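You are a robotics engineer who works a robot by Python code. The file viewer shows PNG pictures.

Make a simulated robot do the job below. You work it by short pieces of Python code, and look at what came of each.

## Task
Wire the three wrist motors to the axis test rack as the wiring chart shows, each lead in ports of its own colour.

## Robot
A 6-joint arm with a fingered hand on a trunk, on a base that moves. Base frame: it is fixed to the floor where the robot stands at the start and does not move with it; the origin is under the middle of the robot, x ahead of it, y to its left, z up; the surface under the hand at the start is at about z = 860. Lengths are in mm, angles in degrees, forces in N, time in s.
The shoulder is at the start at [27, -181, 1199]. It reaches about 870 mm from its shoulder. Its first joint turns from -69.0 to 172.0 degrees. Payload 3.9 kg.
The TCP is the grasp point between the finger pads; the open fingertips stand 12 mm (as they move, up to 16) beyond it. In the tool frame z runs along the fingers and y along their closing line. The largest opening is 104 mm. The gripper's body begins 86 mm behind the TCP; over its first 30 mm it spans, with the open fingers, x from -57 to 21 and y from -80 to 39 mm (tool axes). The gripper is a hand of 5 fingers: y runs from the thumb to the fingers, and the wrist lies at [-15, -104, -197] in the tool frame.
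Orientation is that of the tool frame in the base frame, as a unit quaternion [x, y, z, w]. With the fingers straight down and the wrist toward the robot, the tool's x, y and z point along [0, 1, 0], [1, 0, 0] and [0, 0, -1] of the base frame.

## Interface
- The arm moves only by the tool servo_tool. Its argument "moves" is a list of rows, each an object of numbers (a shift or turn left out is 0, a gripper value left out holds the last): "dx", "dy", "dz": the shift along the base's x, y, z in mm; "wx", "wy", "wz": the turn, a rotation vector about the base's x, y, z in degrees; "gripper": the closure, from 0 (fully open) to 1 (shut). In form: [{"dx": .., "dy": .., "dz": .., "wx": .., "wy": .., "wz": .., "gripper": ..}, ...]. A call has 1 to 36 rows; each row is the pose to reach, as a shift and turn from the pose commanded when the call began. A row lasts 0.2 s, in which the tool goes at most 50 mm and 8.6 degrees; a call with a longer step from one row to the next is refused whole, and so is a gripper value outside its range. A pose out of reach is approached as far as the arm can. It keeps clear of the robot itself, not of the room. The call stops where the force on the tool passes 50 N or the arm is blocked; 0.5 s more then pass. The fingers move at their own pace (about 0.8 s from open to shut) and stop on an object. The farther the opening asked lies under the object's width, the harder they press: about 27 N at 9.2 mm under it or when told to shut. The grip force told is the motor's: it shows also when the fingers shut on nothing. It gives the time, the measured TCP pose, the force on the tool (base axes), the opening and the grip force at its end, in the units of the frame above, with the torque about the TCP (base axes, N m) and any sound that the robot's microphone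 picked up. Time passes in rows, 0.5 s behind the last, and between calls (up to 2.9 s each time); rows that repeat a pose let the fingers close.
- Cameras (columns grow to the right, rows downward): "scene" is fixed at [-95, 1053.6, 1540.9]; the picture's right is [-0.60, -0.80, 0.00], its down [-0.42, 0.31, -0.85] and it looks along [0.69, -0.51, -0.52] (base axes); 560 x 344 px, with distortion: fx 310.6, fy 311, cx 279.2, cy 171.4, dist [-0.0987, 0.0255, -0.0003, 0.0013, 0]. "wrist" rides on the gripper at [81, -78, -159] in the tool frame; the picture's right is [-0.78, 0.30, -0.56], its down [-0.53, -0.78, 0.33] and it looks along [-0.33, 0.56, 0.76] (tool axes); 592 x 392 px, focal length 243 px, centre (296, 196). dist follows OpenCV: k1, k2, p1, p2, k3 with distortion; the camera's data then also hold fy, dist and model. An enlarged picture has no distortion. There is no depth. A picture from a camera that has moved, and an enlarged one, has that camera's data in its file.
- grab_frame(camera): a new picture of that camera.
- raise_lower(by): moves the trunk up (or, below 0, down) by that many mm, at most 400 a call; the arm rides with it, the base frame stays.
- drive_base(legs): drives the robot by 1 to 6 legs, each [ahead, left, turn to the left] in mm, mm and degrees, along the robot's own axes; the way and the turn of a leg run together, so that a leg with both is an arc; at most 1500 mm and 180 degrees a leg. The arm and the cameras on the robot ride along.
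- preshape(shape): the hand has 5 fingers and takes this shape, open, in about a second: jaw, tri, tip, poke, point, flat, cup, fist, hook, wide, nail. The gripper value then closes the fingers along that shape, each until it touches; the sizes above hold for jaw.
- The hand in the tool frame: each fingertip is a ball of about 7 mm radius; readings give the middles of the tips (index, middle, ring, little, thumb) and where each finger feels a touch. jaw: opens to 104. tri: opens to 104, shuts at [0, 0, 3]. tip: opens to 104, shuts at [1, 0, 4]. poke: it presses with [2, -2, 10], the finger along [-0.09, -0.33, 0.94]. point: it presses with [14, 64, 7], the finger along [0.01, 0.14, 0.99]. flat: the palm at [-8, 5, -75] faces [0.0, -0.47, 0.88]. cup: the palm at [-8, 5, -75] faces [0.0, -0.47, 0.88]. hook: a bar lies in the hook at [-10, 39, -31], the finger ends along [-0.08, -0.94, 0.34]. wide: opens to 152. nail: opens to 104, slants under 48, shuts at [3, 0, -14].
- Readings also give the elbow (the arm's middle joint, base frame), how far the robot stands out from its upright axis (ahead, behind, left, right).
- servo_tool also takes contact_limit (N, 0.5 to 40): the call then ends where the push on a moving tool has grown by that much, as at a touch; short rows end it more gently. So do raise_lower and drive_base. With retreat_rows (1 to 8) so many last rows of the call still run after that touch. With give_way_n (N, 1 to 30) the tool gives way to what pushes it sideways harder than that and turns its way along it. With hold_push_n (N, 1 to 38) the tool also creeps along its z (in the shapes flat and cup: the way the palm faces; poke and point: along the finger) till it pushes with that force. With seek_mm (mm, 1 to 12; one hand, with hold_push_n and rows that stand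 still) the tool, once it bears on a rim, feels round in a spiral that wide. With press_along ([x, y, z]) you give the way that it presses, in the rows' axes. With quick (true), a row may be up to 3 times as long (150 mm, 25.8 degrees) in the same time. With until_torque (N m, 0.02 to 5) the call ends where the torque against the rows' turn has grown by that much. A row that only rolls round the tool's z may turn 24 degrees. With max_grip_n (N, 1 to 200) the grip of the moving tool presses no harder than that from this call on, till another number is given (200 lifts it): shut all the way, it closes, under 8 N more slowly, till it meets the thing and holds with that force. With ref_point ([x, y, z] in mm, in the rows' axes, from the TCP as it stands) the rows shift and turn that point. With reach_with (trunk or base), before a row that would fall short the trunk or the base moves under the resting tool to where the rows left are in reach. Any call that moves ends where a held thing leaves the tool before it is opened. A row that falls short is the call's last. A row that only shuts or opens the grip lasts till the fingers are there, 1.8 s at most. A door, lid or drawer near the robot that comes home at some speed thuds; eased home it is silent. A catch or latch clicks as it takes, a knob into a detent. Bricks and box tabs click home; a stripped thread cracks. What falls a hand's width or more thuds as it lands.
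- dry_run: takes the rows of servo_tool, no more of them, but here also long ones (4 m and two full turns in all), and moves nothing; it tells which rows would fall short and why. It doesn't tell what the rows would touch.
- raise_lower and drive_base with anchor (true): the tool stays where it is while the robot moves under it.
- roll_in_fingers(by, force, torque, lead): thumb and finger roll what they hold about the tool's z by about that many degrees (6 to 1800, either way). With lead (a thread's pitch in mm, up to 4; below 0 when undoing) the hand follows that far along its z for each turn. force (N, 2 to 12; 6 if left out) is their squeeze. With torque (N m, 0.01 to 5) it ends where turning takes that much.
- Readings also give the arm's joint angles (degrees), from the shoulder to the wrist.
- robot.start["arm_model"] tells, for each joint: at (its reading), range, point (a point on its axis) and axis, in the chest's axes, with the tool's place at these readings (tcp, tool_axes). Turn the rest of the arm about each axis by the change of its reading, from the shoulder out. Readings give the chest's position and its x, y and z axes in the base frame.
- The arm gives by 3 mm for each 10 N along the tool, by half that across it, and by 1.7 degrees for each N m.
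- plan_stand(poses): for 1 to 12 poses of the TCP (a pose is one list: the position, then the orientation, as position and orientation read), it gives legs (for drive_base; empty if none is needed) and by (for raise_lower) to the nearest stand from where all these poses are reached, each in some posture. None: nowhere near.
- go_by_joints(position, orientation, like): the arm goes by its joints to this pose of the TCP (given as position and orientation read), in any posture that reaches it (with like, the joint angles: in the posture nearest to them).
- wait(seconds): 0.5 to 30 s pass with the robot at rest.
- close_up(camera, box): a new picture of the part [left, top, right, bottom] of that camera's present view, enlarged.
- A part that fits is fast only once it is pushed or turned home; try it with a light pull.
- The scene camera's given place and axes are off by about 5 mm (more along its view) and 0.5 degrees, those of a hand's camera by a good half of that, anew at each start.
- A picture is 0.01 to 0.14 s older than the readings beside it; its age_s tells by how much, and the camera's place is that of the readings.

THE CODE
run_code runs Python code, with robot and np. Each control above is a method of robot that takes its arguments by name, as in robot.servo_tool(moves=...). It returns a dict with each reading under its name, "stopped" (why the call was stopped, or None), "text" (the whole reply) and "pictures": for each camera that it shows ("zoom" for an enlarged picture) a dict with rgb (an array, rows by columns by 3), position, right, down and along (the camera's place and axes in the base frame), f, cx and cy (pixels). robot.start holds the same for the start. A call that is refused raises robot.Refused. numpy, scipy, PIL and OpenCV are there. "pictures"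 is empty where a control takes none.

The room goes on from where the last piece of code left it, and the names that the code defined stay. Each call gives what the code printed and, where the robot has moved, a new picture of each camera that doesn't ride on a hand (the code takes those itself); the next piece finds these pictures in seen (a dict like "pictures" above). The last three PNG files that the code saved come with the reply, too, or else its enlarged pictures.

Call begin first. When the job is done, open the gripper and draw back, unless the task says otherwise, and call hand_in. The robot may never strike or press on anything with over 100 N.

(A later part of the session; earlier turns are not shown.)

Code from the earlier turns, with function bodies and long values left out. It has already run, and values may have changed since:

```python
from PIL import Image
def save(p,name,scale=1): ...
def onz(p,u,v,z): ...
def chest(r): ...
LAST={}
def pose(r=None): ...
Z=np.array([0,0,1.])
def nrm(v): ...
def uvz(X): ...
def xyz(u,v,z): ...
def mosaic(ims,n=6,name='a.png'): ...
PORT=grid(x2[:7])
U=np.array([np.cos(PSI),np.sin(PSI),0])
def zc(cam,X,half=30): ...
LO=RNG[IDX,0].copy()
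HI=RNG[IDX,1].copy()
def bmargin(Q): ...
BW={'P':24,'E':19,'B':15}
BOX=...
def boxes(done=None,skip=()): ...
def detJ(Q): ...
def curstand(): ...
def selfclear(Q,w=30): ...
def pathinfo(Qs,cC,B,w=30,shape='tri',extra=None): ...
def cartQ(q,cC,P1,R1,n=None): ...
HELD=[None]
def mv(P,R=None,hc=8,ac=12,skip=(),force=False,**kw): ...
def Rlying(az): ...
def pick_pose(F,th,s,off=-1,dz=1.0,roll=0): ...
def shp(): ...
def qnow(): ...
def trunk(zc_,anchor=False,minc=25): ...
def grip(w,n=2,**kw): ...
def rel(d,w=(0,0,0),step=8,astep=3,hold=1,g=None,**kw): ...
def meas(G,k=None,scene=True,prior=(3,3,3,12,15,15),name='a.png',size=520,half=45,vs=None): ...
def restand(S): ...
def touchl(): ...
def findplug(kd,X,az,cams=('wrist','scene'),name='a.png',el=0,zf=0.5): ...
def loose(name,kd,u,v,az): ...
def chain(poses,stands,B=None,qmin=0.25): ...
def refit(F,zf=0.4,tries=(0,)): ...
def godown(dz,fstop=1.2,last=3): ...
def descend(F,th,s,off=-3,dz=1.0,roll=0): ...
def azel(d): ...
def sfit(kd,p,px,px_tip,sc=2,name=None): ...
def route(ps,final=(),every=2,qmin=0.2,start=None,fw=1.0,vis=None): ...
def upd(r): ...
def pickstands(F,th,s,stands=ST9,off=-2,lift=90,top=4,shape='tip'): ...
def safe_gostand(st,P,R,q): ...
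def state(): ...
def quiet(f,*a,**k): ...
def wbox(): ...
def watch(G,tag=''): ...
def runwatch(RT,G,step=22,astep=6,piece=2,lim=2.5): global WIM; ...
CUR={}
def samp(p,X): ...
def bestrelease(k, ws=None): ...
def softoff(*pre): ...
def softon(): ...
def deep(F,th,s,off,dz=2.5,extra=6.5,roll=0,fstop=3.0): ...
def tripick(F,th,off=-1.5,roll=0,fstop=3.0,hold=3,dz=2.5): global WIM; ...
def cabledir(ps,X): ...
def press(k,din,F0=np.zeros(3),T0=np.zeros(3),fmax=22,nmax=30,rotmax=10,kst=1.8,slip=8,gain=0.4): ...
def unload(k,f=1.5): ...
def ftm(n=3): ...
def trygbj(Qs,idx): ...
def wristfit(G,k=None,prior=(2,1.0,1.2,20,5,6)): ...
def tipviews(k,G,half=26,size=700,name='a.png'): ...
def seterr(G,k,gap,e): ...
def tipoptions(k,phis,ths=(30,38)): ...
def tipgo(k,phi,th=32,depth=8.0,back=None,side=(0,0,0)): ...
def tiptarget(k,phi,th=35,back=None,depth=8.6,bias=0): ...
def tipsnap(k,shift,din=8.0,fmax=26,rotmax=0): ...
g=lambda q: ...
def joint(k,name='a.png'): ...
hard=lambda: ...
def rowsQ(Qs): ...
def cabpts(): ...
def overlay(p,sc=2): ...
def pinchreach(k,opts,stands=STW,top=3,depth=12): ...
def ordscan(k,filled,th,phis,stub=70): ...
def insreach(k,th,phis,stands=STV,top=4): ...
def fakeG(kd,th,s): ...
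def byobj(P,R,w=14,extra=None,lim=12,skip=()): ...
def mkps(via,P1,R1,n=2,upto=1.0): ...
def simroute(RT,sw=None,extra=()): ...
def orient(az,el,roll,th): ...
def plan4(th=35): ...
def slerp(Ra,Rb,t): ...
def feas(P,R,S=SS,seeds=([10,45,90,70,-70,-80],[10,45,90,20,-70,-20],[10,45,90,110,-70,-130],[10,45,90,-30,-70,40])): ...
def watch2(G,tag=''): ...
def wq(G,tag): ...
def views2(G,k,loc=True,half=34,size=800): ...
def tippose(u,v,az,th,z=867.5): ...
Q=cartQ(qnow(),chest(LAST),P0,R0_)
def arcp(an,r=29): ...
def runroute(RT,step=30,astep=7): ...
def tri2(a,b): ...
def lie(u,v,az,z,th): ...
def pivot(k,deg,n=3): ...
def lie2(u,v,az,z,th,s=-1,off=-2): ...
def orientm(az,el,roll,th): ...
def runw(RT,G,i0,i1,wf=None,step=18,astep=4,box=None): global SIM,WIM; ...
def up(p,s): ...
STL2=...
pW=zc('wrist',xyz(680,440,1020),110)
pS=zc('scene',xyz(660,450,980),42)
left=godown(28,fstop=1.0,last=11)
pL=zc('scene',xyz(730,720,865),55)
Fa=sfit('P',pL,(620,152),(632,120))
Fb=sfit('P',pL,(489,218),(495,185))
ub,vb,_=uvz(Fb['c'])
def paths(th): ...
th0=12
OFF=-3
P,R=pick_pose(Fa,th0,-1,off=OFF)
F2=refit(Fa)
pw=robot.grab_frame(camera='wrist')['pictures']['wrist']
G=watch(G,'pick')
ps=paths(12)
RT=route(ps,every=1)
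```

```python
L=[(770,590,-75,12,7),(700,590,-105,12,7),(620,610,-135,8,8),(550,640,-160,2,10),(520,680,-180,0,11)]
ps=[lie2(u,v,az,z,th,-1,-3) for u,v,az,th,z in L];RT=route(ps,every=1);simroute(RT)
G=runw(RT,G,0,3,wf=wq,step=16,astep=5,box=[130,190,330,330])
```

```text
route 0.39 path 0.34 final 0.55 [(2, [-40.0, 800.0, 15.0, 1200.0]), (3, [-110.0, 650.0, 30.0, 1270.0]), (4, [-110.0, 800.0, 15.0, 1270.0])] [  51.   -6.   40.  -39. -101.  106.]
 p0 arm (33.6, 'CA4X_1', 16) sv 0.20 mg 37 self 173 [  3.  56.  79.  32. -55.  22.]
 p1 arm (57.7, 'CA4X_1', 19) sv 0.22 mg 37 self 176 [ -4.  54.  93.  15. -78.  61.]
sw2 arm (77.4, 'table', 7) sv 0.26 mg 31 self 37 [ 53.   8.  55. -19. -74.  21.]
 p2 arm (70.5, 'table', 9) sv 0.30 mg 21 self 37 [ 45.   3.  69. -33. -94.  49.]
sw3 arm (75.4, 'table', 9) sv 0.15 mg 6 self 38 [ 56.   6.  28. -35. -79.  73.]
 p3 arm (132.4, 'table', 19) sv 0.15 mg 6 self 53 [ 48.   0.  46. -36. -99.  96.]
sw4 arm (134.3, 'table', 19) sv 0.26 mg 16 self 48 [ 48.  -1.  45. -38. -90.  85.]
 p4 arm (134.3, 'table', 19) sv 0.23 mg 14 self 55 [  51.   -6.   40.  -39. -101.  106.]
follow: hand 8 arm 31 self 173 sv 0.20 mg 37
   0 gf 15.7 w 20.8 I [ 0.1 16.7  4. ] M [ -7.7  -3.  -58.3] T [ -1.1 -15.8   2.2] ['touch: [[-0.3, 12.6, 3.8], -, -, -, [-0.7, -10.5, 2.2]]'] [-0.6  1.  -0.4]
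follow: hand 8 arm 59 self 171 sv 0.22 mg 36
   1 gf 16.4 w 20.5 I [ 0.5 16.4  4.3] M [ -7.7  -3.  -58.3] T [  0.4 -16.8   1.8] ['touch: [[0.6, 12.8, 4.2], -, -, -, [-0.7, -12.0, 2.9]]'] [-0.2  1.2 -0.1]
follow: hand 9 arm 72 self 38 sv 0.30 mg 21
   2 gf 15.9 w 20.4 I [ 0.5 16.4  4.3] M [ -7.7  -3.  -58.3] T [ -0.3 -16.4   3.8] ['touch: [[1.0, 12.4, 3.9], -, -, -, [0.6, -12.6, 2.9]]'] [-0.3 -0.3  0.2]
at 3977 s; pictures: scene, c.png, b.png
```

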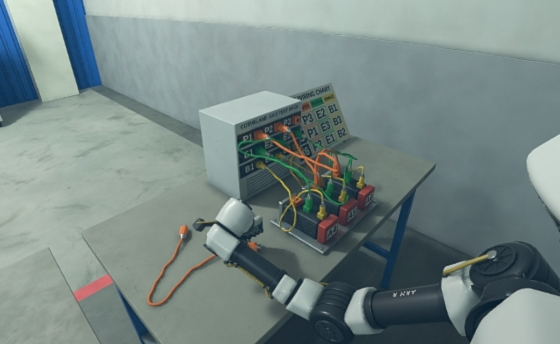

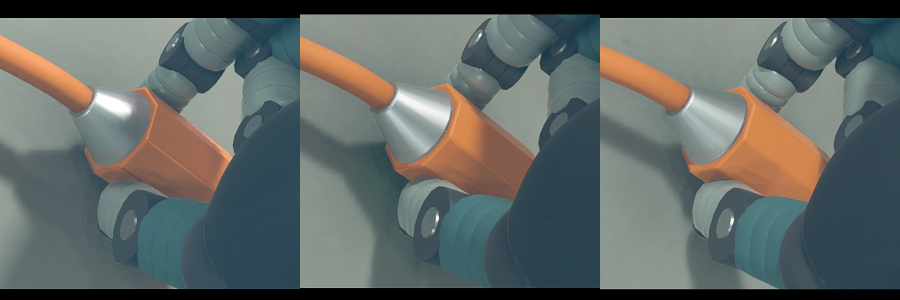

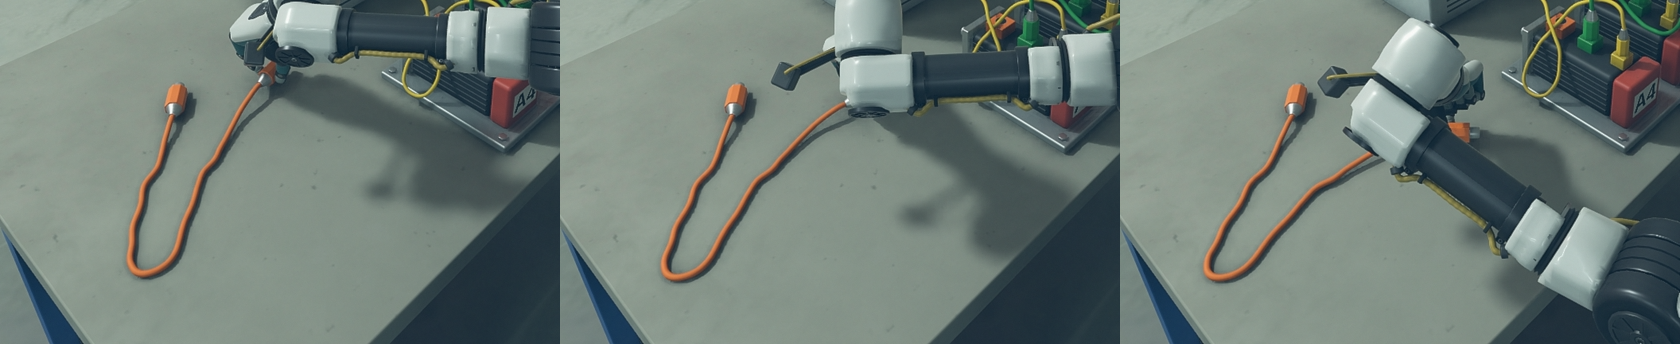

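```python
L=[(570,625,-158,2,10),(535,650,-178,0,11),(515,680,-190,-2,12)]
ps=[lie2(u,v,az,z,th,-1,-3) for u,v,az,th,z in L];RT=route(ps,every=1);simroute(RT)
G=runw(RT,G,0,3,wf=wq,step=16,astep=5,box=[130,190,330,330]);pw=robot.grab_frame(camera='wrist')['pictures']['wrist'];save(pw,'a.png',2)
```

```text
route 0.57 path 0.43 final 0.43 [(0, [-110.0, 725.0, 30.0, 1270.0]), (1, [-110.0, 800.0, 15.0, 1270.0])] [  53.   -6.   36.  -37. -104.  117.]
sw0 arm (76.6, 'table', 9) sv 0.22 mg 19 self 37 [ 49.  13.  41. -29. -82.  66.]
 p0 arm (127.6, 'table', 9) sv 0.22 mg 18 self 24 [ 42.  10.  54. -30. -97.  87.]
sw1 arm (129.2, 'table', 9) sv 0.21 mg 16 self 27 [ 52.   1.  38. -36. -86.  84.]
 p1 arm (134.3, 'table', 19) sv 0.21 mg 16 self 64 [ 52.  -3.  38. -38. -98. 103.]
 p2 arm (135.0, 'table', 19) sv 0.20 mg 11 self 61 [  53.   -6.   36.  -37. -104.  117.]
follow: hand 9 arm 127 self 30 sv 0.22 mg 18
   0 gf 16.3 w 20.4 I [ 0.5 16.4  4.3] M [ -7.7  -3.  -58.3] T [ -0.3 -16.4   3.8] ['touch: [[0.2, 12.4, 4.2], -, -, -, [0.2, -12.2, 2.9]]'] [ 0.7  0.4 -1.2]
follow: hand 9 arm 135 self 67 sv 0.21 mg 16
   1 gf 16.7 w 20.4 I [ 0.5 16.4  4.3] M [ -7.7  -3.  -58.3] T [  1.3 -16.7   3.4] ['touch: [[1.2, 11.8, 3.9], -, -, -, [0.7, -12.1, 3.3]]'] [-0.7 -0.2 -0.9]
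follow: hand 10 arm 135 self 63 sv 0.20 mg 10
   2 gf 16.1 w 20.4 I [ 0.5 16.4  4.3] M [ -7.7  -3.  -58.3] T [  1.3 -16.7   3.4] ['touch: [[1.6, 11.8, 3.9], -, -, -, [1.1, -11.7, 2.4]]'] [-0.1  0.1 -0.8]
at 3991 s; pictures: scene, c.png, b.png, a.png
```

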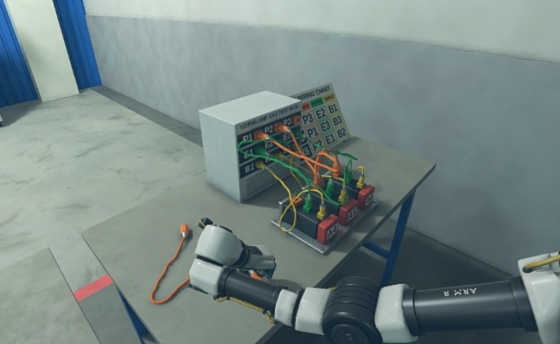

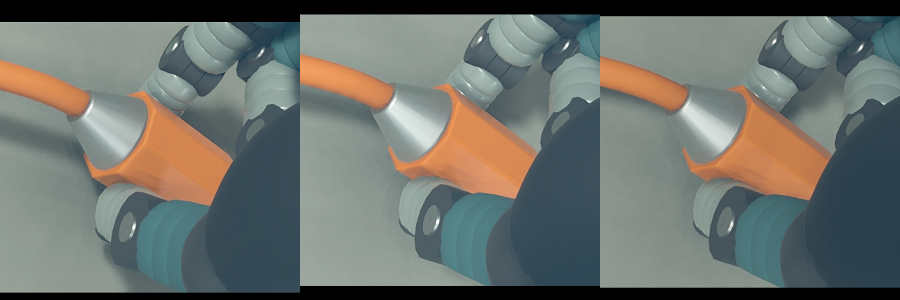

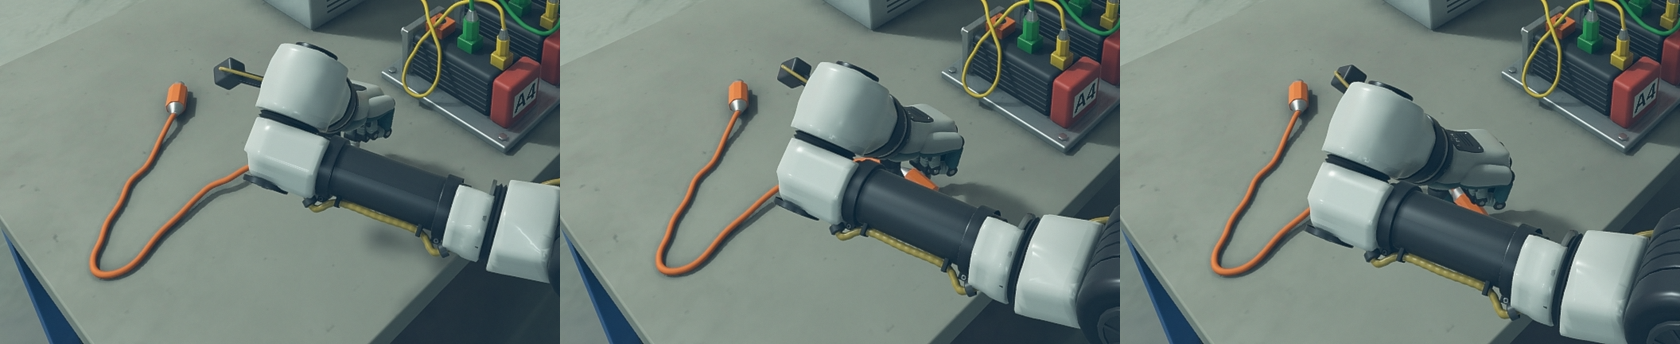

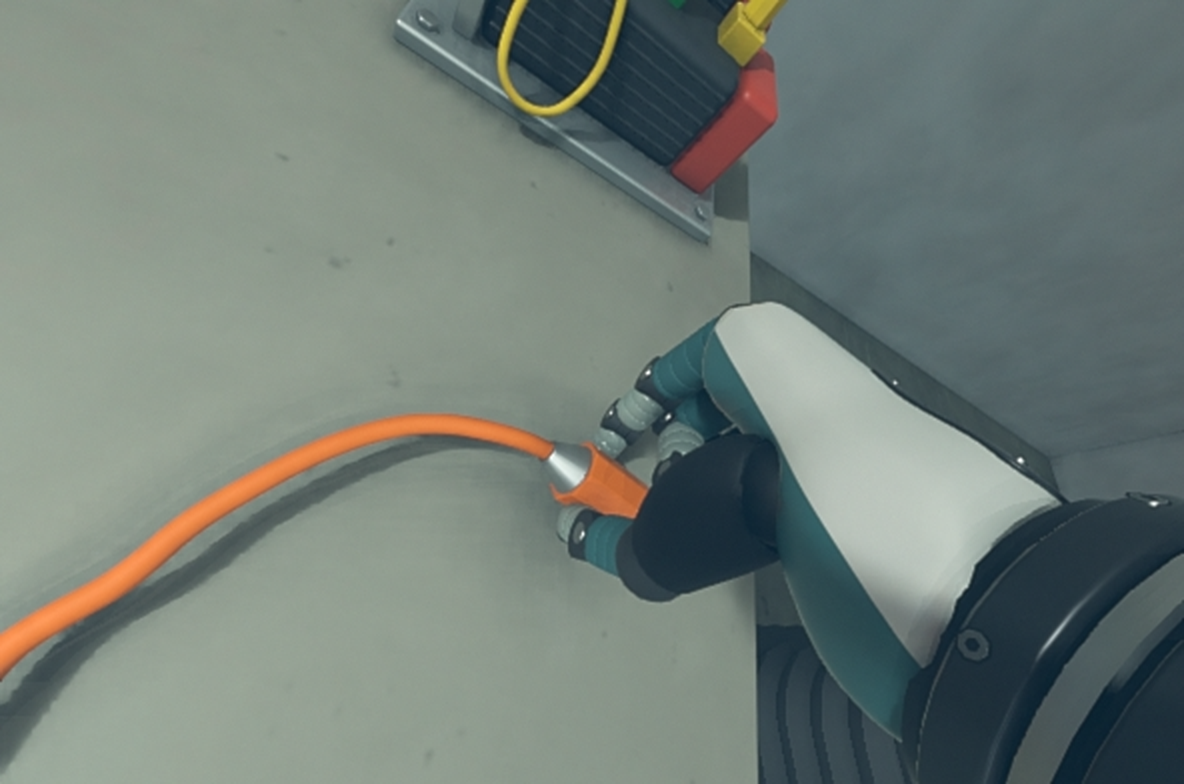

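```python
P1,R1=lie2(515,715,-187,5,6,-1,-3)
Q=cartQ(qnow(),chest(LAST),P1,R1);print(Q[-1],bmargin(Q[-1]),selfclear(Q[-1:]))
P1,R1=lie2(520,715,-186,7,2,-1,-3)
mv(P1,R1,hc=1,step=10,astep=4,skip=('table',))
left=godown(10,fstop=1.2,last=8);print(left,LAST['mean force'],uvz(pose()[0]))
grip(BW['P']+4,3,max_grip_n=200);grip(BW['P']+16,3);HELD[0]=None
rel([0,0,30],step=8,hold=1);print(uvz(LAST['force']),qnow())
pw=robot.grab_frame(camera='wrist')['pictures']['wrist'];save(pw,'a.png',2)
```

```text
Traceback (most recent call last):
  File "code578", line 2, in <module>
    Q=cartQ(qnow(),chest(LAST),P1,R1);print(Q[-1],bmargin(Q[-1]),selfclear(Q[-1:]))
                                            ~^^^^
TypeError: 'NoneType' object is not subscriptable
at 3991 s; pictures: none, as the robot has not moved
```

```python
ps=[lie2(530,705,-184,8,2,-1,-3)]
RT=route(ps,[lie2(530,705,-184,0,2,-1,-3),lie2(530,705,-184,60,2,-1,-3)],every=1);simroute(RT)
runroute(RT,step=10,astep=4)
left=godown(11,fstop=1.2,last=9);print(left,LAST['mean force'],uvz(pose()[0]))
grip(BW['P']+4,3,max_grip_n=200);grip(BW['P']+16,3);HELD[0]=None
rel([0,0,30],step=8,hold=1);print(uvz(LAST['force']),qnow())
pw=robot.grab_frame(camera='wrist')['pictures']['wrist'];save(pw,'a.png',2)
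```

```text
route dies at 0
Traceback (most recent call last):
  File "code579", line 2, in <module>
    RT=route(ps,[lie2(530,705,-184,0,2,-1,-3),lie2(530,705,-184,60,2,-1,-3)],every=1);simroute(RT)
                                                                                      ~~~~~~~~^^^^
  File "code439", line 2, in simroute
    sw=dict(RT['sw'] if sw is None else sw);st=np.array(curstand());q=qnow();P,R=pose();B=boxes();ps=list(RT['ps'])+list(extra)
            ~~^^^^^^
TypeError: 'NoneType' object is not subscriptable
at 3991 s; pictures: none, as the robot has not moved
```

```python
left=godown(15,fstop=1.2,last=11);print(left,LAST['mean force'],uvz(pose()[0]),qnow(),state())
grip(BW['P']+4,3,max_grip_n=200);grip(BW['P']+16,3);HELD[0]=None
rel([0,0,30],step=8,hold=1);print(uvz(LAST['force']),qnow(),uvz(pose()[0]))
pw=robot.grab_frame(camera='wrist')['pictures']['wrist'];save(pw,'a.png',2)
```

```text
2 [-0.37, -0.46, 1.99] [519.2 680.3 874.2] [  52.8   -5.1   35.3  -36.8 -103.1  117.2] gf 16.3 w 20.5 I [ 0.5 16.4  4.3] M [ -7.7  -3.  -58.3] T [  1.3 -16.7   3.4]
[0.5 0.4 0.5] [  52.6   -5.3   41.   -37.8 -107.4  113.9] [517.9 680.  902.7]
at 4004 s; pictures: scene, a.png
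```

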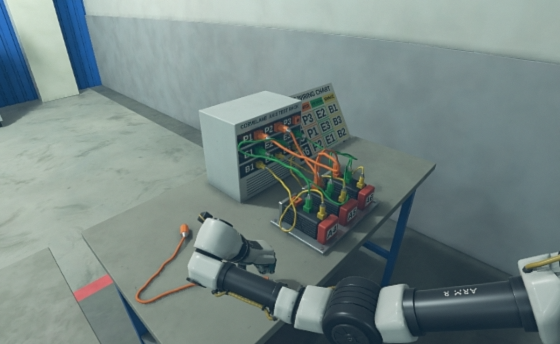

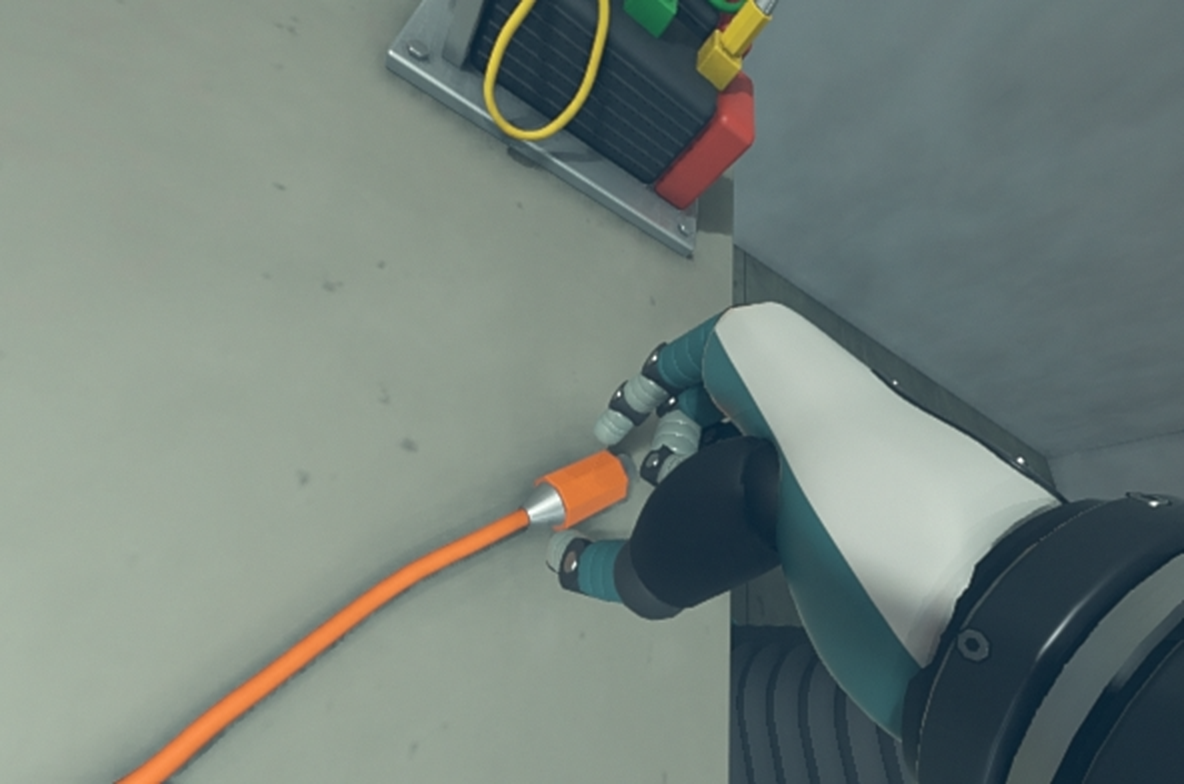

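```python
X=onz(pw,590/2,487/2,872);Xt=onz(pw,630/2,465/2,872);print(uvz(X),azel(nrm(Xt-X)))
F=findplug('P',X,azel(nrm(Xt-X))[0],cams=('wrist',),name=None)
pL=zc('scene',xyz(700,800,865),50);save(pL,'a.png',2)
ps_=seen['scene'];print(list(ps_))
print(uvz(onz(pL,280,172,864)))
STL3=STL2+[(u,v,h,z) for u in (-200.,-150.,-75.) for v in (610.,690.,760.,800.) for h in (30.,42.,55.) for z in (1270.,1340.)]
for az in (azel(F['R'][:,0])[0],-135,-145):
  for th in (0,-15):
    print(round(az),end=' ');A,P,R=pickstands(dict(F,R=Rlying(az)),th,1,stands=STL3,off=-5,lift=60,top=2)
```

```text
[498.7 670.2 872. ] (-138.7, 0.0)
plug [509.9 673.3 872.3] (-141.2, -1.6) off [0. 0. 0.] cost 6
['position', 'right', 'down', 'along', 'f', 'cx', 'cy', 'fy', 'dist', 'model', 'age_s', 'rgb']
[700.8 809.9 864. ]
-141 th 0 s 1 (112.3, 'plugA4B', 48) 148
    (-75.0, 690.0, 55.0, 1340.0) 1.06 [-1.0, 58.0, 77.0, 97.0, -81.0, -90.0]
    (-40.0, 800.0, 42.0, 1340.0) 0.97 [3.0, 53.0, 79.0, 90.0, -91.0, -96.0]
-141 th -15 s 1 (79.4, 'm4', 48) 254
    (-40.0, 800.0, 30.0, 1200.0) 1.05 [12.0, 61.0, 102.0, 100.0, -88.0, -89.0]
    (-110.0, 800.0, 42.0, 1340.0) 1.21 [11.0, 53.0, 66.0, 91.0, -85.0, -114.0]
-135 th 0 s 1 (109.1, 'CA4B_20', 48) 99
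    (-75.0, 690.0, 55.0, 1340.0) 1.12 [3.0, 56.0, 75.0, 93.0, -87.0, -95.0]
    (-40.0, 800.0, 42.0, 1270.0) 0.89 [2.0, 64.0, 88.0, 101.0, -93.0, -94.0]
-135 th -15 s 1 (76.6, 'm4', 48) 227
    (-110.0, 800.0, 42.0, 1270.0) 1.04 [9.0, 62.0, 75.0, 100.0, -89.0, -111.0]
    (-75.0, 800.0, 42.0, 1340.0) 1.2 [2.0, 56.0, 76.0, 96.0, -83.0, -115.0]
-145 th 0 s 1 (113.5, 'plugA4B', 48) 163
    (-40.0, 800.0, 42.0, 1340.0) 1.12 [1.0, 55.0, 81.0, 92.0, -87.0, -93.0]
    (-40.0, 800.0, 42.0, 1340.0) 1.0 [5.0, 52.0, 54.0, -91.0, 90.0, 63.0]
-145 th -15 s 1 (81.8, 'm4', 48) 272
    (-40.0, 800.0, 30.0, 1270.0) 1.08 [10.0, 50.0, 95.0, 88.0, -88.0, -93.0]
    (-40.0, 800.0, 30.0, 1200.0) 1.0 [10.0, 64.0, 104.0, 101.0, -83.0, -86.0]
at 4004 s; pictures: a.png
```

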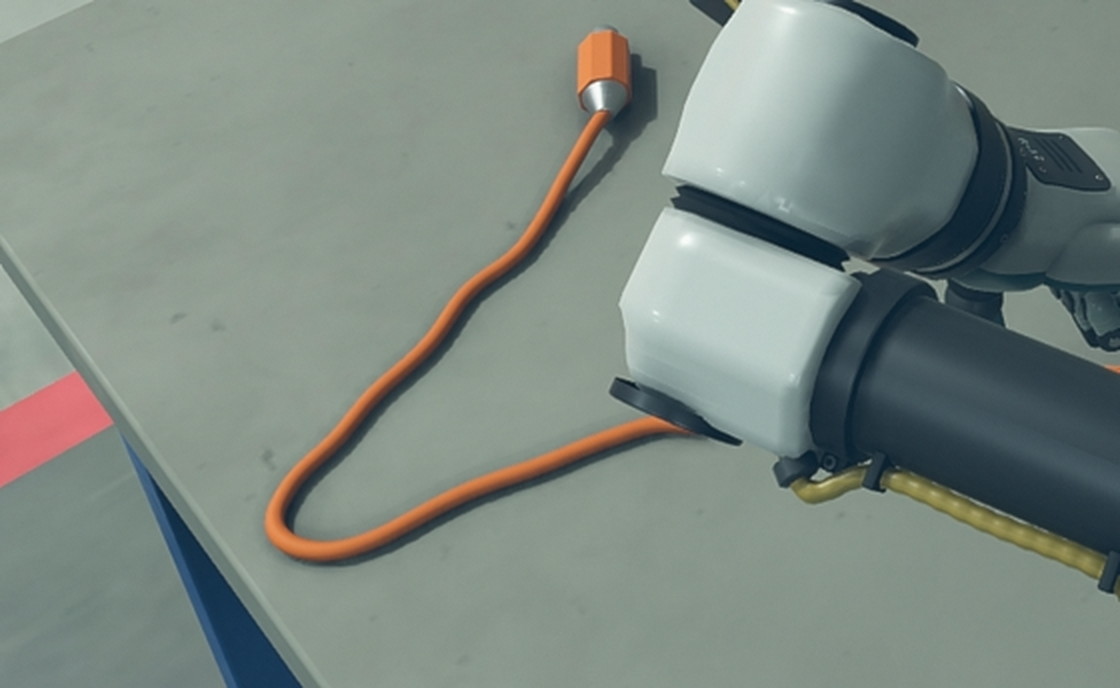

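```python
for th in (10,20):
    A,P,R=pickstands(F,th,1,stands=STL3,off=-5,lift=60,top=3)
loose('o1a','P',510,673,-141)
A,P,R=pickstands(F,5,1,stands=[(-40.,800.,42.,1340.),(-75.,800.,42.,1340.),(-40.,760.,42.,1340.)],off=-5,lift=60,top=3)
a=[x for x in A if x['qs'][0][4]<0][0];print(a['st'])
print(uvz(pose()[0]))
trunk(1340);print(uvz(pose()[0]),qnow())
travel(a['st'],P+Z*170,R,a['qs'][0]);print(uvz(LAST['force']),LAST['stopped'])
```

```text
th 10 s 1 (124.2, 'CA4B_20', 48) 60
    (-75.0, 760.0, 55.0, 1340.0) 0.91 [1.0, 59.0, 66.0, 97.0, -92.0, -94.0]
    (20.0, 800.0, 42.0, 1340.0) 0.86 [-3.0, 54.0, 89.0, 91.0, -94.0, -85.0]
    (-75.0, 690.0, 55.0, 1270.0) 0.84 [6.0, 63.0, 79.0, 100.0, -94.0, -79.0]
th 20 s 1 (135.7, 'CA4B_20', 48) 27
    (20.0, 800.0, 42.0, 1200.0) 0.74 [-44.0, 105.0, 82.0, -31.0, 74.0, 70.0]
    (125.0, 800.0, 30.0, 1200.0) 0.74 [-48.0, 119.0, 102.0, -27.0, 58.0, 71.0]
    (80.0, 800.0, 42.0, 1340.0) 0.56 [-8.0, 52.0, 96.0, 91.0, -98.0, -74.0]
th 5 s 1 (2.0, 'Lo1a1', 8) 6
    (-40.0, 800.0, 42.0, 1340.0) 0.67 [9.0, 50.0, 75.0, 85.0, -98.0, -94.0]
    (-40.0, 800.0, 42.0, 1340.0) 0.59 [13.0, 50.0, 48.0, -100.0, 98.0, 61.0]
    (-40.0, 760.0, 42.0, 1340.0) 0.57 [13.0, 44.0, 75.0, 80.0, -100.0, -91.0]
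(-40.0, 800.0, 42.0, 1340.0)
[517.9 680.  902.7]
[518.5 681.4 976.3] [  52.7   -5.2   38.8  -37.1 -106.6  114.7]
stand [ -37.4  802.2   41.1 1338.2]
path n 41 bad 0 hand 109 arm 110 self 30 sv 0.16 uvz [514. 677. 980.] [ 603.  964. 1061.] q [  8.  72.  92. 110. -99. -78.]
at [ -37.  802.   41. 1339.] [  8.7  71.7  93.  109.7 -98.8 -76.8]
[-0.1  0.1 -0.8] None
at 4028 s; pictures: scene
```

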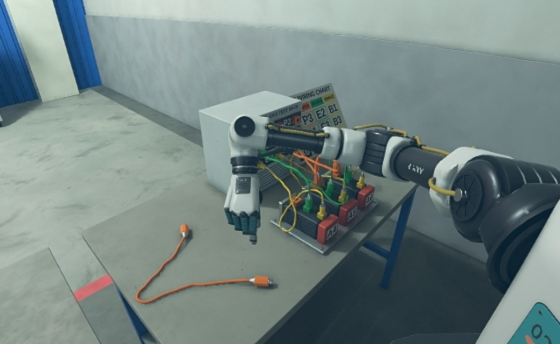

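```python
k='A4P'
ps=[(xyz(530,650,1040),orient(210,-15,60,5)),(xyz(550,620,1040),orient(200,-55,90,10)),(xyz(580,570,1040),orient(190,-90,90,30))]
RT=route(ps,every=1);simroute(RT);runroute(RT,step=35,astep=8);upd(robot.wait(seconds=0.5))
pW=zc('wrist',PORT[k]+Z*25,125);pS=zc('scene',xyz(650,440,985),45)
Image.fromarray(overlay(pW,2)).save('a.png');Image.fromarray(overlay(pS,2)).save('b.png');print(uvz(pW['position']),curstand(),qnow())
```

```text
route dies at 0
Traceback (most recent call last):
  File "code583", line 3, in <module>
    RT=route(ps,every=1);simroute(RT);runroute(RT,step=35,astep=8);upd(robot.wait(seconds=0.5))
                         ~~~~~~~~^^^^
  File "code439", line 2, in simroute
    sw=dict(RT['sw'] if sw is None else sw);st=np.array(curstand());q=qnow();P,R=pose();B=boxes();ps=list(RT['ps'])+list(extra)
            ~~^^^^^^
TypeError: 'NoneType' object is not subscriptable
at 4028 s; pictures: none, as the robot has not moved
```

```python
print(LO,HI,detJ(qnow()[None]),bmargin(qnow()),selfclear(qnow()[None]))
S4=np.array([s for s in STL3 if s[1]>=690 and s[3]>=1270 and s[2]>=15 and s[2]<=42]);print(len(S4))
sd=([5,55,80,90,-90,-90],[10,45,90,70,-70,-140],[10,60,80,110,-70,-40],[10,45,90,110,-110,-130])
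for el,roll in ((0,0),(0,45),(0,90),(-30,45),(-30,90),(-60,90),(-90,90)):
    o=[]
    for az in (170,185,200,220):
        b,bq=feas(xyz(540,640,985),orient(az,el,roll,8),S=S4,seeds=sd);j=b.argmax();o.append('%d: %.2f n%d %s'%(az,b[j],(b>0.4).sum(),bq[j].round().astype(int).tolist()))
    print(el,roll,' | '.join(o))
```

```text
[ -66.  -23.   22. -164. -115. -172.] [170. 147. 144. 164. 115. 172.] (array([-0.5]), array([0.2])) 16.200000000000003 [222.2]
140
0 0 170: 1.35 n58 [13, 60, 79, 90, -78, -46] | 185: 1.17 n29 [7, 66, 80, 101, -82, -61] | 200: 0.94 n14 [-2, 73, 82, 112, -85, -76] | 220: 0.66 n5 [-15, 80, 111, 114, -74, -73]
0 45 170: 0.50 n4 [55, 31, 34, 13, -102, -58] | 185: 0.48 n2 [57, 23, 34, 7, -102, -67] | 200: 0.50 n1 [58, 18, 35, 1, -99, -90] | 220: 0.67 n9 [52, 29, 39, 8, -98, -106]
0 90 170: 0.13 n0 [50, -9, 25, -46, -111, -51] | 185: 0.35 n0 [45, 19, 31, -33, -104, -62] | 200: 0.61 n5 [41, 19, 37, -36, -95, -73] | 220: 0.92 n14 [43, 15, 50, -42, -92, -92]
-30 45 170: 1.13 n39 [44, 22, 54, -5, -87, -45] | 185: 1.34 n43 [46, 16, 55, -3, -81, -67] | 200: 1.31 n47 [19, 45, 81, 29, -82, -68] | 220: 1.58 n47 [11, 53, 86, 45, -76, -83]
-30 90 170: 0.53 n3 [41, 20, 37, -36, -102, -32] | 185: 0.82 n10 [38, 20, 42, -38, -92, -42] | 200: 1.04 n16 [42, 19, 52, -40, -89, -59] | 220: 1.26 n17 [22, 29, 80, -24, -84, -73]
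-60 90 170: 0.69 n8 [39, 21, 51, -50, -98, -18] | 185: 1.11 n15 [36, 23, 53, -48, -84, -25] | 200: 1.09 n12 [24, 26, 72, -40, -78, -34] | 220: 1.89 n17 [9, 34, 90, -26, -68, -41]
-90 90 170: 0.67 n3 [43, -1, 39, -84, -92, 14] | 185: 0.77 n8 [28, 23, 57, -64, -77, 7] | 200: 1.18 n9 [16, 27, 73, -57, -67, 2] | 220: 1.70 n20 [1, 32, 73, -61, -46, 17]
at 4028 s; pictures: none, as the robot has not moved
```

```python
ps=[(xyz(520,665,1010),orient(217,-25,12,5)),(xyz(530,650,1010),orient(215,-40,45,5)),(xyz(545,630,1020),orient(212,-65,78,8)),(xyz(560,600,1025),orient(205,-90,90,15)),(xyz(590,560,1025),orient(190,-90,90,32))]
RT=route(ps,every=1,qmin=0.15);simroute(RT);runroute(RT,step=35,astep=8);upd(robot.wait(seconds=0.5))
pW=zc('wrist',PORT[k]+Z*25,125);pS=zc('scene',xyz(650,440,985),45)
Image.fromarray(overlay(pW,2)).save('a.png');Image.fromarray(overlay(pS,2)).save('b.png');print(uvz(pW['position']),curstand(),qnow())
```

```text
route 0.99 path 0.22 final 1.30 [(0, [20.0, 650.0, 42.0, 1340.0]), (1, [-110.0, 725.0, 42.0, 1340.0])] [ 14.  28.  84. -35. -82.   7.]
sw0 arm (13.6, 'CA5P_8', 6) sv 0.16 mg 7 self 150 [  19.   46.  108.   91. -108.  -53.]
 p0 arm (10.4, 'CA5P_8', 7) sv 0.11 mg 7 self 150 [ -9.  63. 129.  71. -68. -54.]
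sw1 arm (46.0, 'CA5P_8', 9) sv 0.10 mg 17 self 168 [  3.  67. 101.  88. -72. -81.]
 p1 arm (113.2, 'CA5P_8', 9) sv 0.10 mg 27 self 163 [ -6.  50. 117.  27. -74. -55.]
 p2 arm (169.7, 'table', 15) sv 0.18 mg 27 self 12 [  1.  21. 101. -36. -69. -38.]
 p3 arm (127.0, 'table', 15) sv 0.39 mg 43 self 12 [  5.  21.  89. -55. -70.   0.]
 p4 arm (127.0, 'table', 15) sv 0.38 mg 33 self 15 [ 14.  28.  84. -35. -82.   7.]
follow: hand 110 arm 12 self 147 sv 0.12 mg 6
Traceback (most recent call last):
  File "code585", line 2, in <module>
    RT=route(ps,every=1,qmin=0.15);simroute(RT);runroute(RT,step=35,astep=8);upd(robot.wait(seconds=0.5))
                                                ~~~~~~~~^^^^^^^^^^^^^^^^^^^^
  File "code505", line 7, in runroute
    if i<len(RT['ps']): followposes(RT['ps'][i:i+1],step=step,astep=astep)
                        ~~~~~~~~~~~^^^^^^^^^^^^^^^^^^^^^^^^^^^^^^^^^^^^^^^
  File "code72", line 9, in followposes
    if I['hand'].min()<min(8,I['hand'][0]-3) or I['arm'].min()<12: raise RuntimeError('clearance')
                                                                   ^^^^^^^^^^^^^^^^^^^^^^^^^^^^^^^
RuntimeError: clearance
at 4032 s; pictures: scene
```

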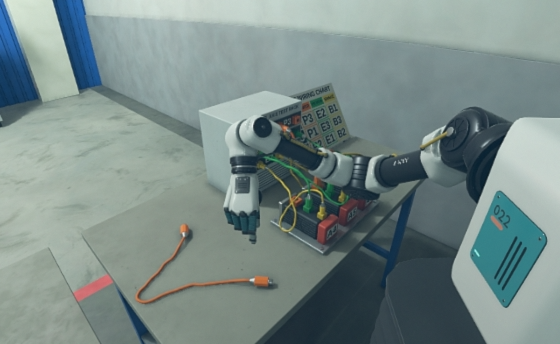

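```python
print(uvz(LAST['force']));quiet(restand,np.array([-60,800,42,1340.]));print(curstand(),qnow())
for k_ in [k_ for k_ in BOX if k_.startswith('Lo1a')]: BOX.pop(k_)
def trychain(th,L,stands,F=F,off=-5,top=4):
    P,R=pick_pose(F,th,1,off=off);ps=[(P+Z*60,R),(P,R)]+[(xyz(*p),orient(az,el,ro,t_)) for p,az,el,ro,t_ in L]
    A=chain(ps,stands,qmin=0.1);print(len(A))
    for a in A[:top]: print('  ',a['st'],round(a['qual'],2),[q.round().astype(int).tolist() for q in a['qs'][1::2]])
    return A,ps
S5=[(u,v,h,z) for u in (-230.,-190.,-150.,-110.,-70.,-30.) for v in (700.,750.,800.) for h in (25.,35.,42.,50.) for z in (1270.,1340.)]
th=5
for L in ([((520,665,900),215,-10,5,th),((530,655,940),212,-28,25,th),((545,640,975),210,-45,52,th),((560,620,990),208,-68,78,th),((580,590,1000),200,-90,90,th)],
          [((530,660,900),205,-10,5,th),((560,650,940),200,-28,25,th),((580,640,975),200,-45,52,th),((590,620,990),200,-68,78,th),((600,590,1000),195,-90,90,th)]):
    A,ps=trychain(th,L,S5)
```

```text
[-1.2  0.3 -0.2]
(np.float64(-67.05543671342379), np.float64(799.5422805625554), np.float64(42.09130625796307), 1337.9) [  15.4   66.9   86.1  104.4 -105.5  -78.5]
1
   (-70.0, 750.0, 42.0, 1340.0) 0.33 [[23, 40, 63, 72, -104, -97], [-20, 69, 112, 62, -52, -59], [-7, 22, 100, -44, -65, -25]]
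3
   (-110.0, 700.0, 50.0, 1340.0) 0.45 [[28, 43, 51, 72, -101, -100], [-12, 64, 101, 56, -57, -48], [5, 26, 83, -43, -72, -18]]
   (-70.0, 750.0, 42.0, 1340.0) 0.28 [[23, 40, 63, 72, -104, -97], [-10, 59, 106, 53, -63, -53], [2, 21, 90, -47, -69, -23]]
   (-70.0, 700.0, 50.0, 1340.0) 0.16 [[13, 47, 71, 83, -96, -89], [-32, 80, 110, 53, -41, -28], [0, 24, 91, -45, -76, -18]]
at 4036 s; pictures: scene
```

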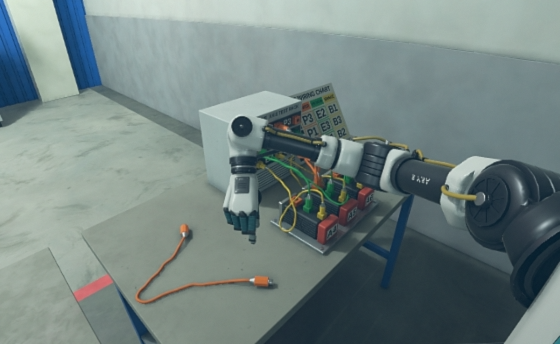

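```python
loose('o1a','P',510,673,-141)
Cs=[xyz(u,v,z) for u in (500,540,580) for v in (600,640) for z in (1010,1050,1090)]
camgo(Cs,[PORT[k],PORT[k]+Z*100,PORT[k]+xyz(60,0,20),PORT[k]-U*70],hmin=50)
pW=zc('wrist',PORT[k]+Z*25,125);pS=zc('scene',xyz(650,440,985),45)
Image.fromarray(overlay(pW,2)).save('a.png');Image.fromarray(overlay(pS,2)).save('b.png');print(uvz(pW['position']),curstand(),qnow())
```

```text
cam cands 11 9 [(102, [500.0, 600.0, 1090.0], 59), (103, [500.0, 640.0, 1050.0], 65), (108, [540.0, 640.0, 1090.0], 68)]
path n 26 bad 0 hand 54 arm 114 self 91 sv 0.18 uvz [514. 526. 947.] [ 648.  677. 1048.] q [  11.   35.   73.  -18.  -88. -110.]
[ 495.3  596.  1091.3] (np.float64(-67.05543671342379), np.float64(799.5422805625554), np.float64(42.09130625796307), 1338.5) [   9.8   36.    74.7  -17.   -88.5 -108.8]
at 4049 s; pictures: scene, a.png, b.png
```

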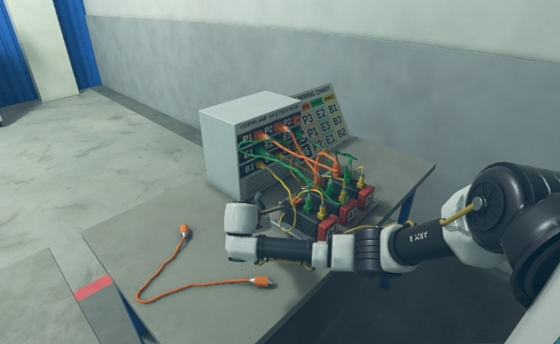

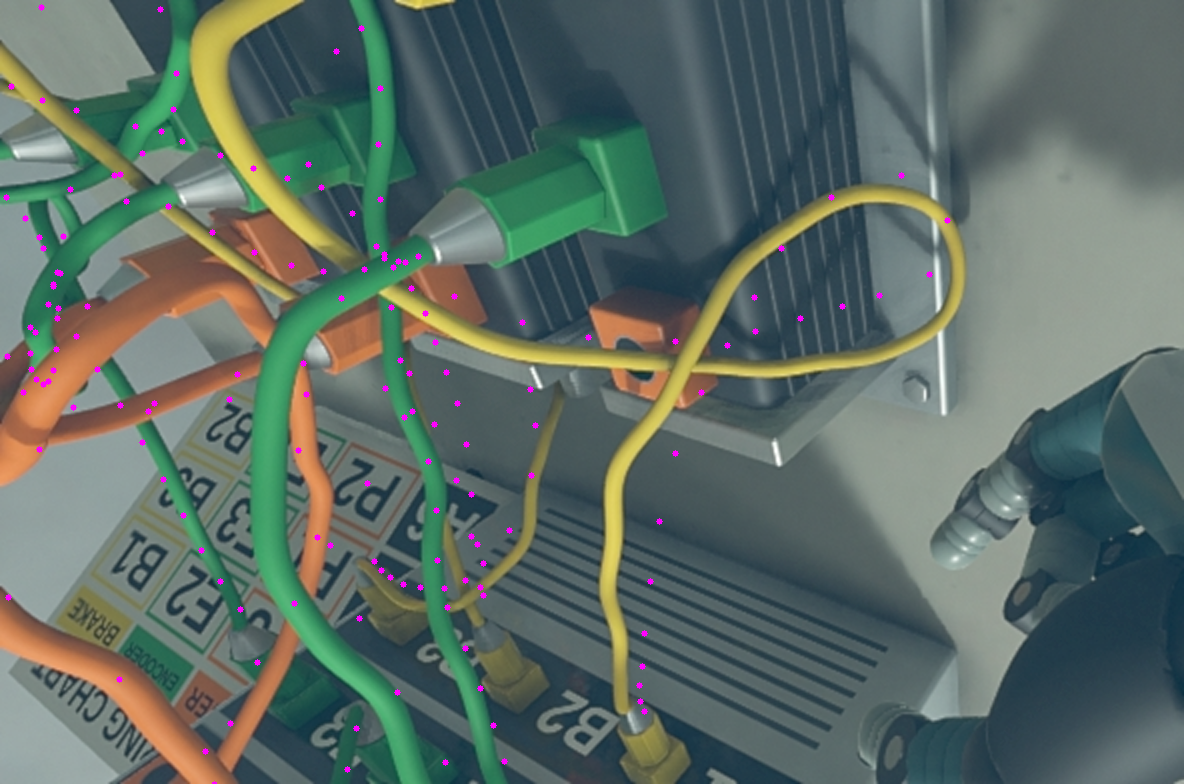

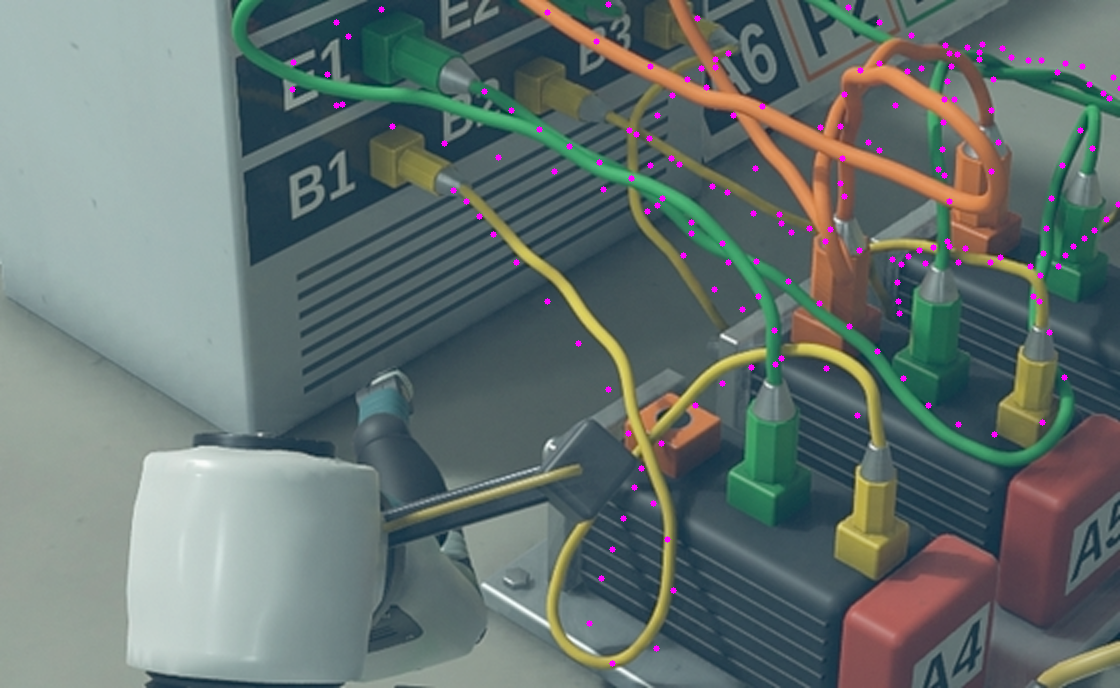

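```python
pW1=pW
Cs=[xyz(u,v,z) for u in (660,700,740) for v in (620,660) for z in (1060,1100,1140)]
camgo(Cs,[PORT[k],PORT[k]+Z*100,PORT[k]+xyz(60,0,20),PORT[k]-U*70],hmin=50,n=1500,top=60)
pW2=zc('wrist',PORT[k]+Z*25,125)
Image.fromarray(overlay(pW2,2)).save('a.png');print(uvz(pW2['position']),curstand(),qnow())
```

```text
cam cands 382 0 []
Traceback (most recent call last):
  File "code588", line 3, in <module>
    camgo(Cs,[PORT[k],PORT[k]+Z*100,PORT[k]+xyz(60,0,20),PORT[k]-U*70],hmin=50,n=1500,top=60)
    ~~~~~^^^^^^^^^^^^^^^^^^^^^^^^^^^^^^^^^^^^^^^^^^^^^^^^^^^^^^^^^^^^^^^^^^^^^^^^^^^^^^^^^^^^
RuntimeError: no camera pose
at 4049 s; pictures: none, as the robot has not moved
```

```python
Cs=[xyz(u,v,z) for u in (380,430,500,560) for v in (430,470,500) for z in (1120,1180,1240)]+[xyz(620,560,1230),xyz(620,620,1180)]
camgo(Cs,[PORT[k],PORT[k]+Z*100,PORT[k]+xyz(60,0,20),PORT[k]+xyz(-20,60,-70)],hmin=50,n=1500,top=80,near=False)
pW2=zc('wrist',PORT[k]+Z*25,110)
Image.fromarray(overlay(pW2,2)).save('a.png');print(uvz(pW2['position']),curstand(),qnow())
```

```text
cam cands 245 2 [(157, [560.0, 500.0, 1240.0], 98), (291, [620.0, 560.0, 1230.0], 65)]
path n 37 bad 0 hand 58 arm 60 self 87 sv 0.00 uvz [535. 529. 969.] [ 651.  699. 1049.] q [-29. 101.  72. -77.  89.  26.]
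stop: None | pos [503.9, 801.1, 996.0] F [-0.5, 1.0, -0.1] T [0.01, -0.03, -0.01] w 40.9 gf 0.1 q [-34.0, 87.6, 0.0, 88.1, -135.6, -1.6, 74.8]
path n 20 bad 0 hand 56 arm 93 self 230 sv 0.00 uvz [535. 525. 985.] [ 663.  699. 1049.] q [-28. 101.  72. -78.  90.  27.]
stop: None | pos [532.5, 754.4, 988.4] F [0.5, -0.6, -0.7] T [0.04, -0.04, -0.02] w 40.9 gf 0.0 q [-25.4, 77.4, 0.0, 81.8, -117.5, 16.7, 44.1]
path n 15 bad 0 hand 54 arm 74 self 227 sv 0.00 uvz [535. 528. 976.] [ 657.  649. 1049.] q [-36. 104.  71. -73.  84.  26.]
stop: None | pos [525.9, 686.8, 976.7] F [0.5, -1.0, -0.3] T [-0.01, -0.03, -0.01] w 40.9 gf 0.0 q [-36.6, 92.3, 0.0, 78.9, -97.8, 31.5, 41.2]
Traceback (most recent call last):
  File "code589", line 2, in <module>
    camgo(Cs,[PORT[k],PORT[k]+Z*100,PORT[k]+xyz(60,0,20),PORT[k]+xyz(-20,60,-70)],hmin=50,n=1500,top=80,near=False)
    ~~~~~^^^^^^^^^^^^^^^^^^^^^^^^^^^^^^^^^^^^^^^^^^^^^^^^^^^^^^^^^^^^^^^^^^^^^^^^^^^^^^^^^^^^^^^^^^^^^^^^^^^^^^^^^^
  File "code25", line 93, in jmove
    runQ(Qs,**kw);goto(P,R)
    ~~~~^^^^^^^^^
RuntimeError: path ended early
at 4067 s; pictures: scene
```

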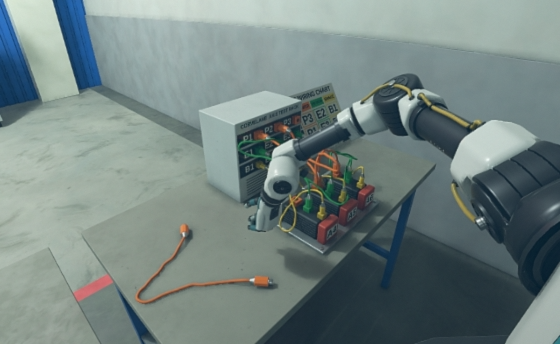

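```python
upd(robot.wait(seconds=0.5));print(qnow(),uvz(pose()[0]),uvz(LAST['force']),detJ(qnow()[None]))
I=pathinfo(qnow()[None],chest(LAST),boxes(),LAST['grip_width'],shp(),None);print(I['hand'],I['arm'],I['self'])
pW2=zc('wrist',PORT[k]+Z*25,110)
if pW2 is not None: Image.fromarray(overlay(pW2,2)).save('a.png');print(uvz(pW2['position']))
```

```text
[-36.9  92.4  78.7 -97.5  31.2  40.9] [639.6 581.5 974.2] [ 0.4 -0.4  0.2] (array([-0.]), array([0.]))
[56.5] [94.3] [233.7]
[ 538.2  486.6 1112.6]
at 4067 s; pictures: scene, a.png
```

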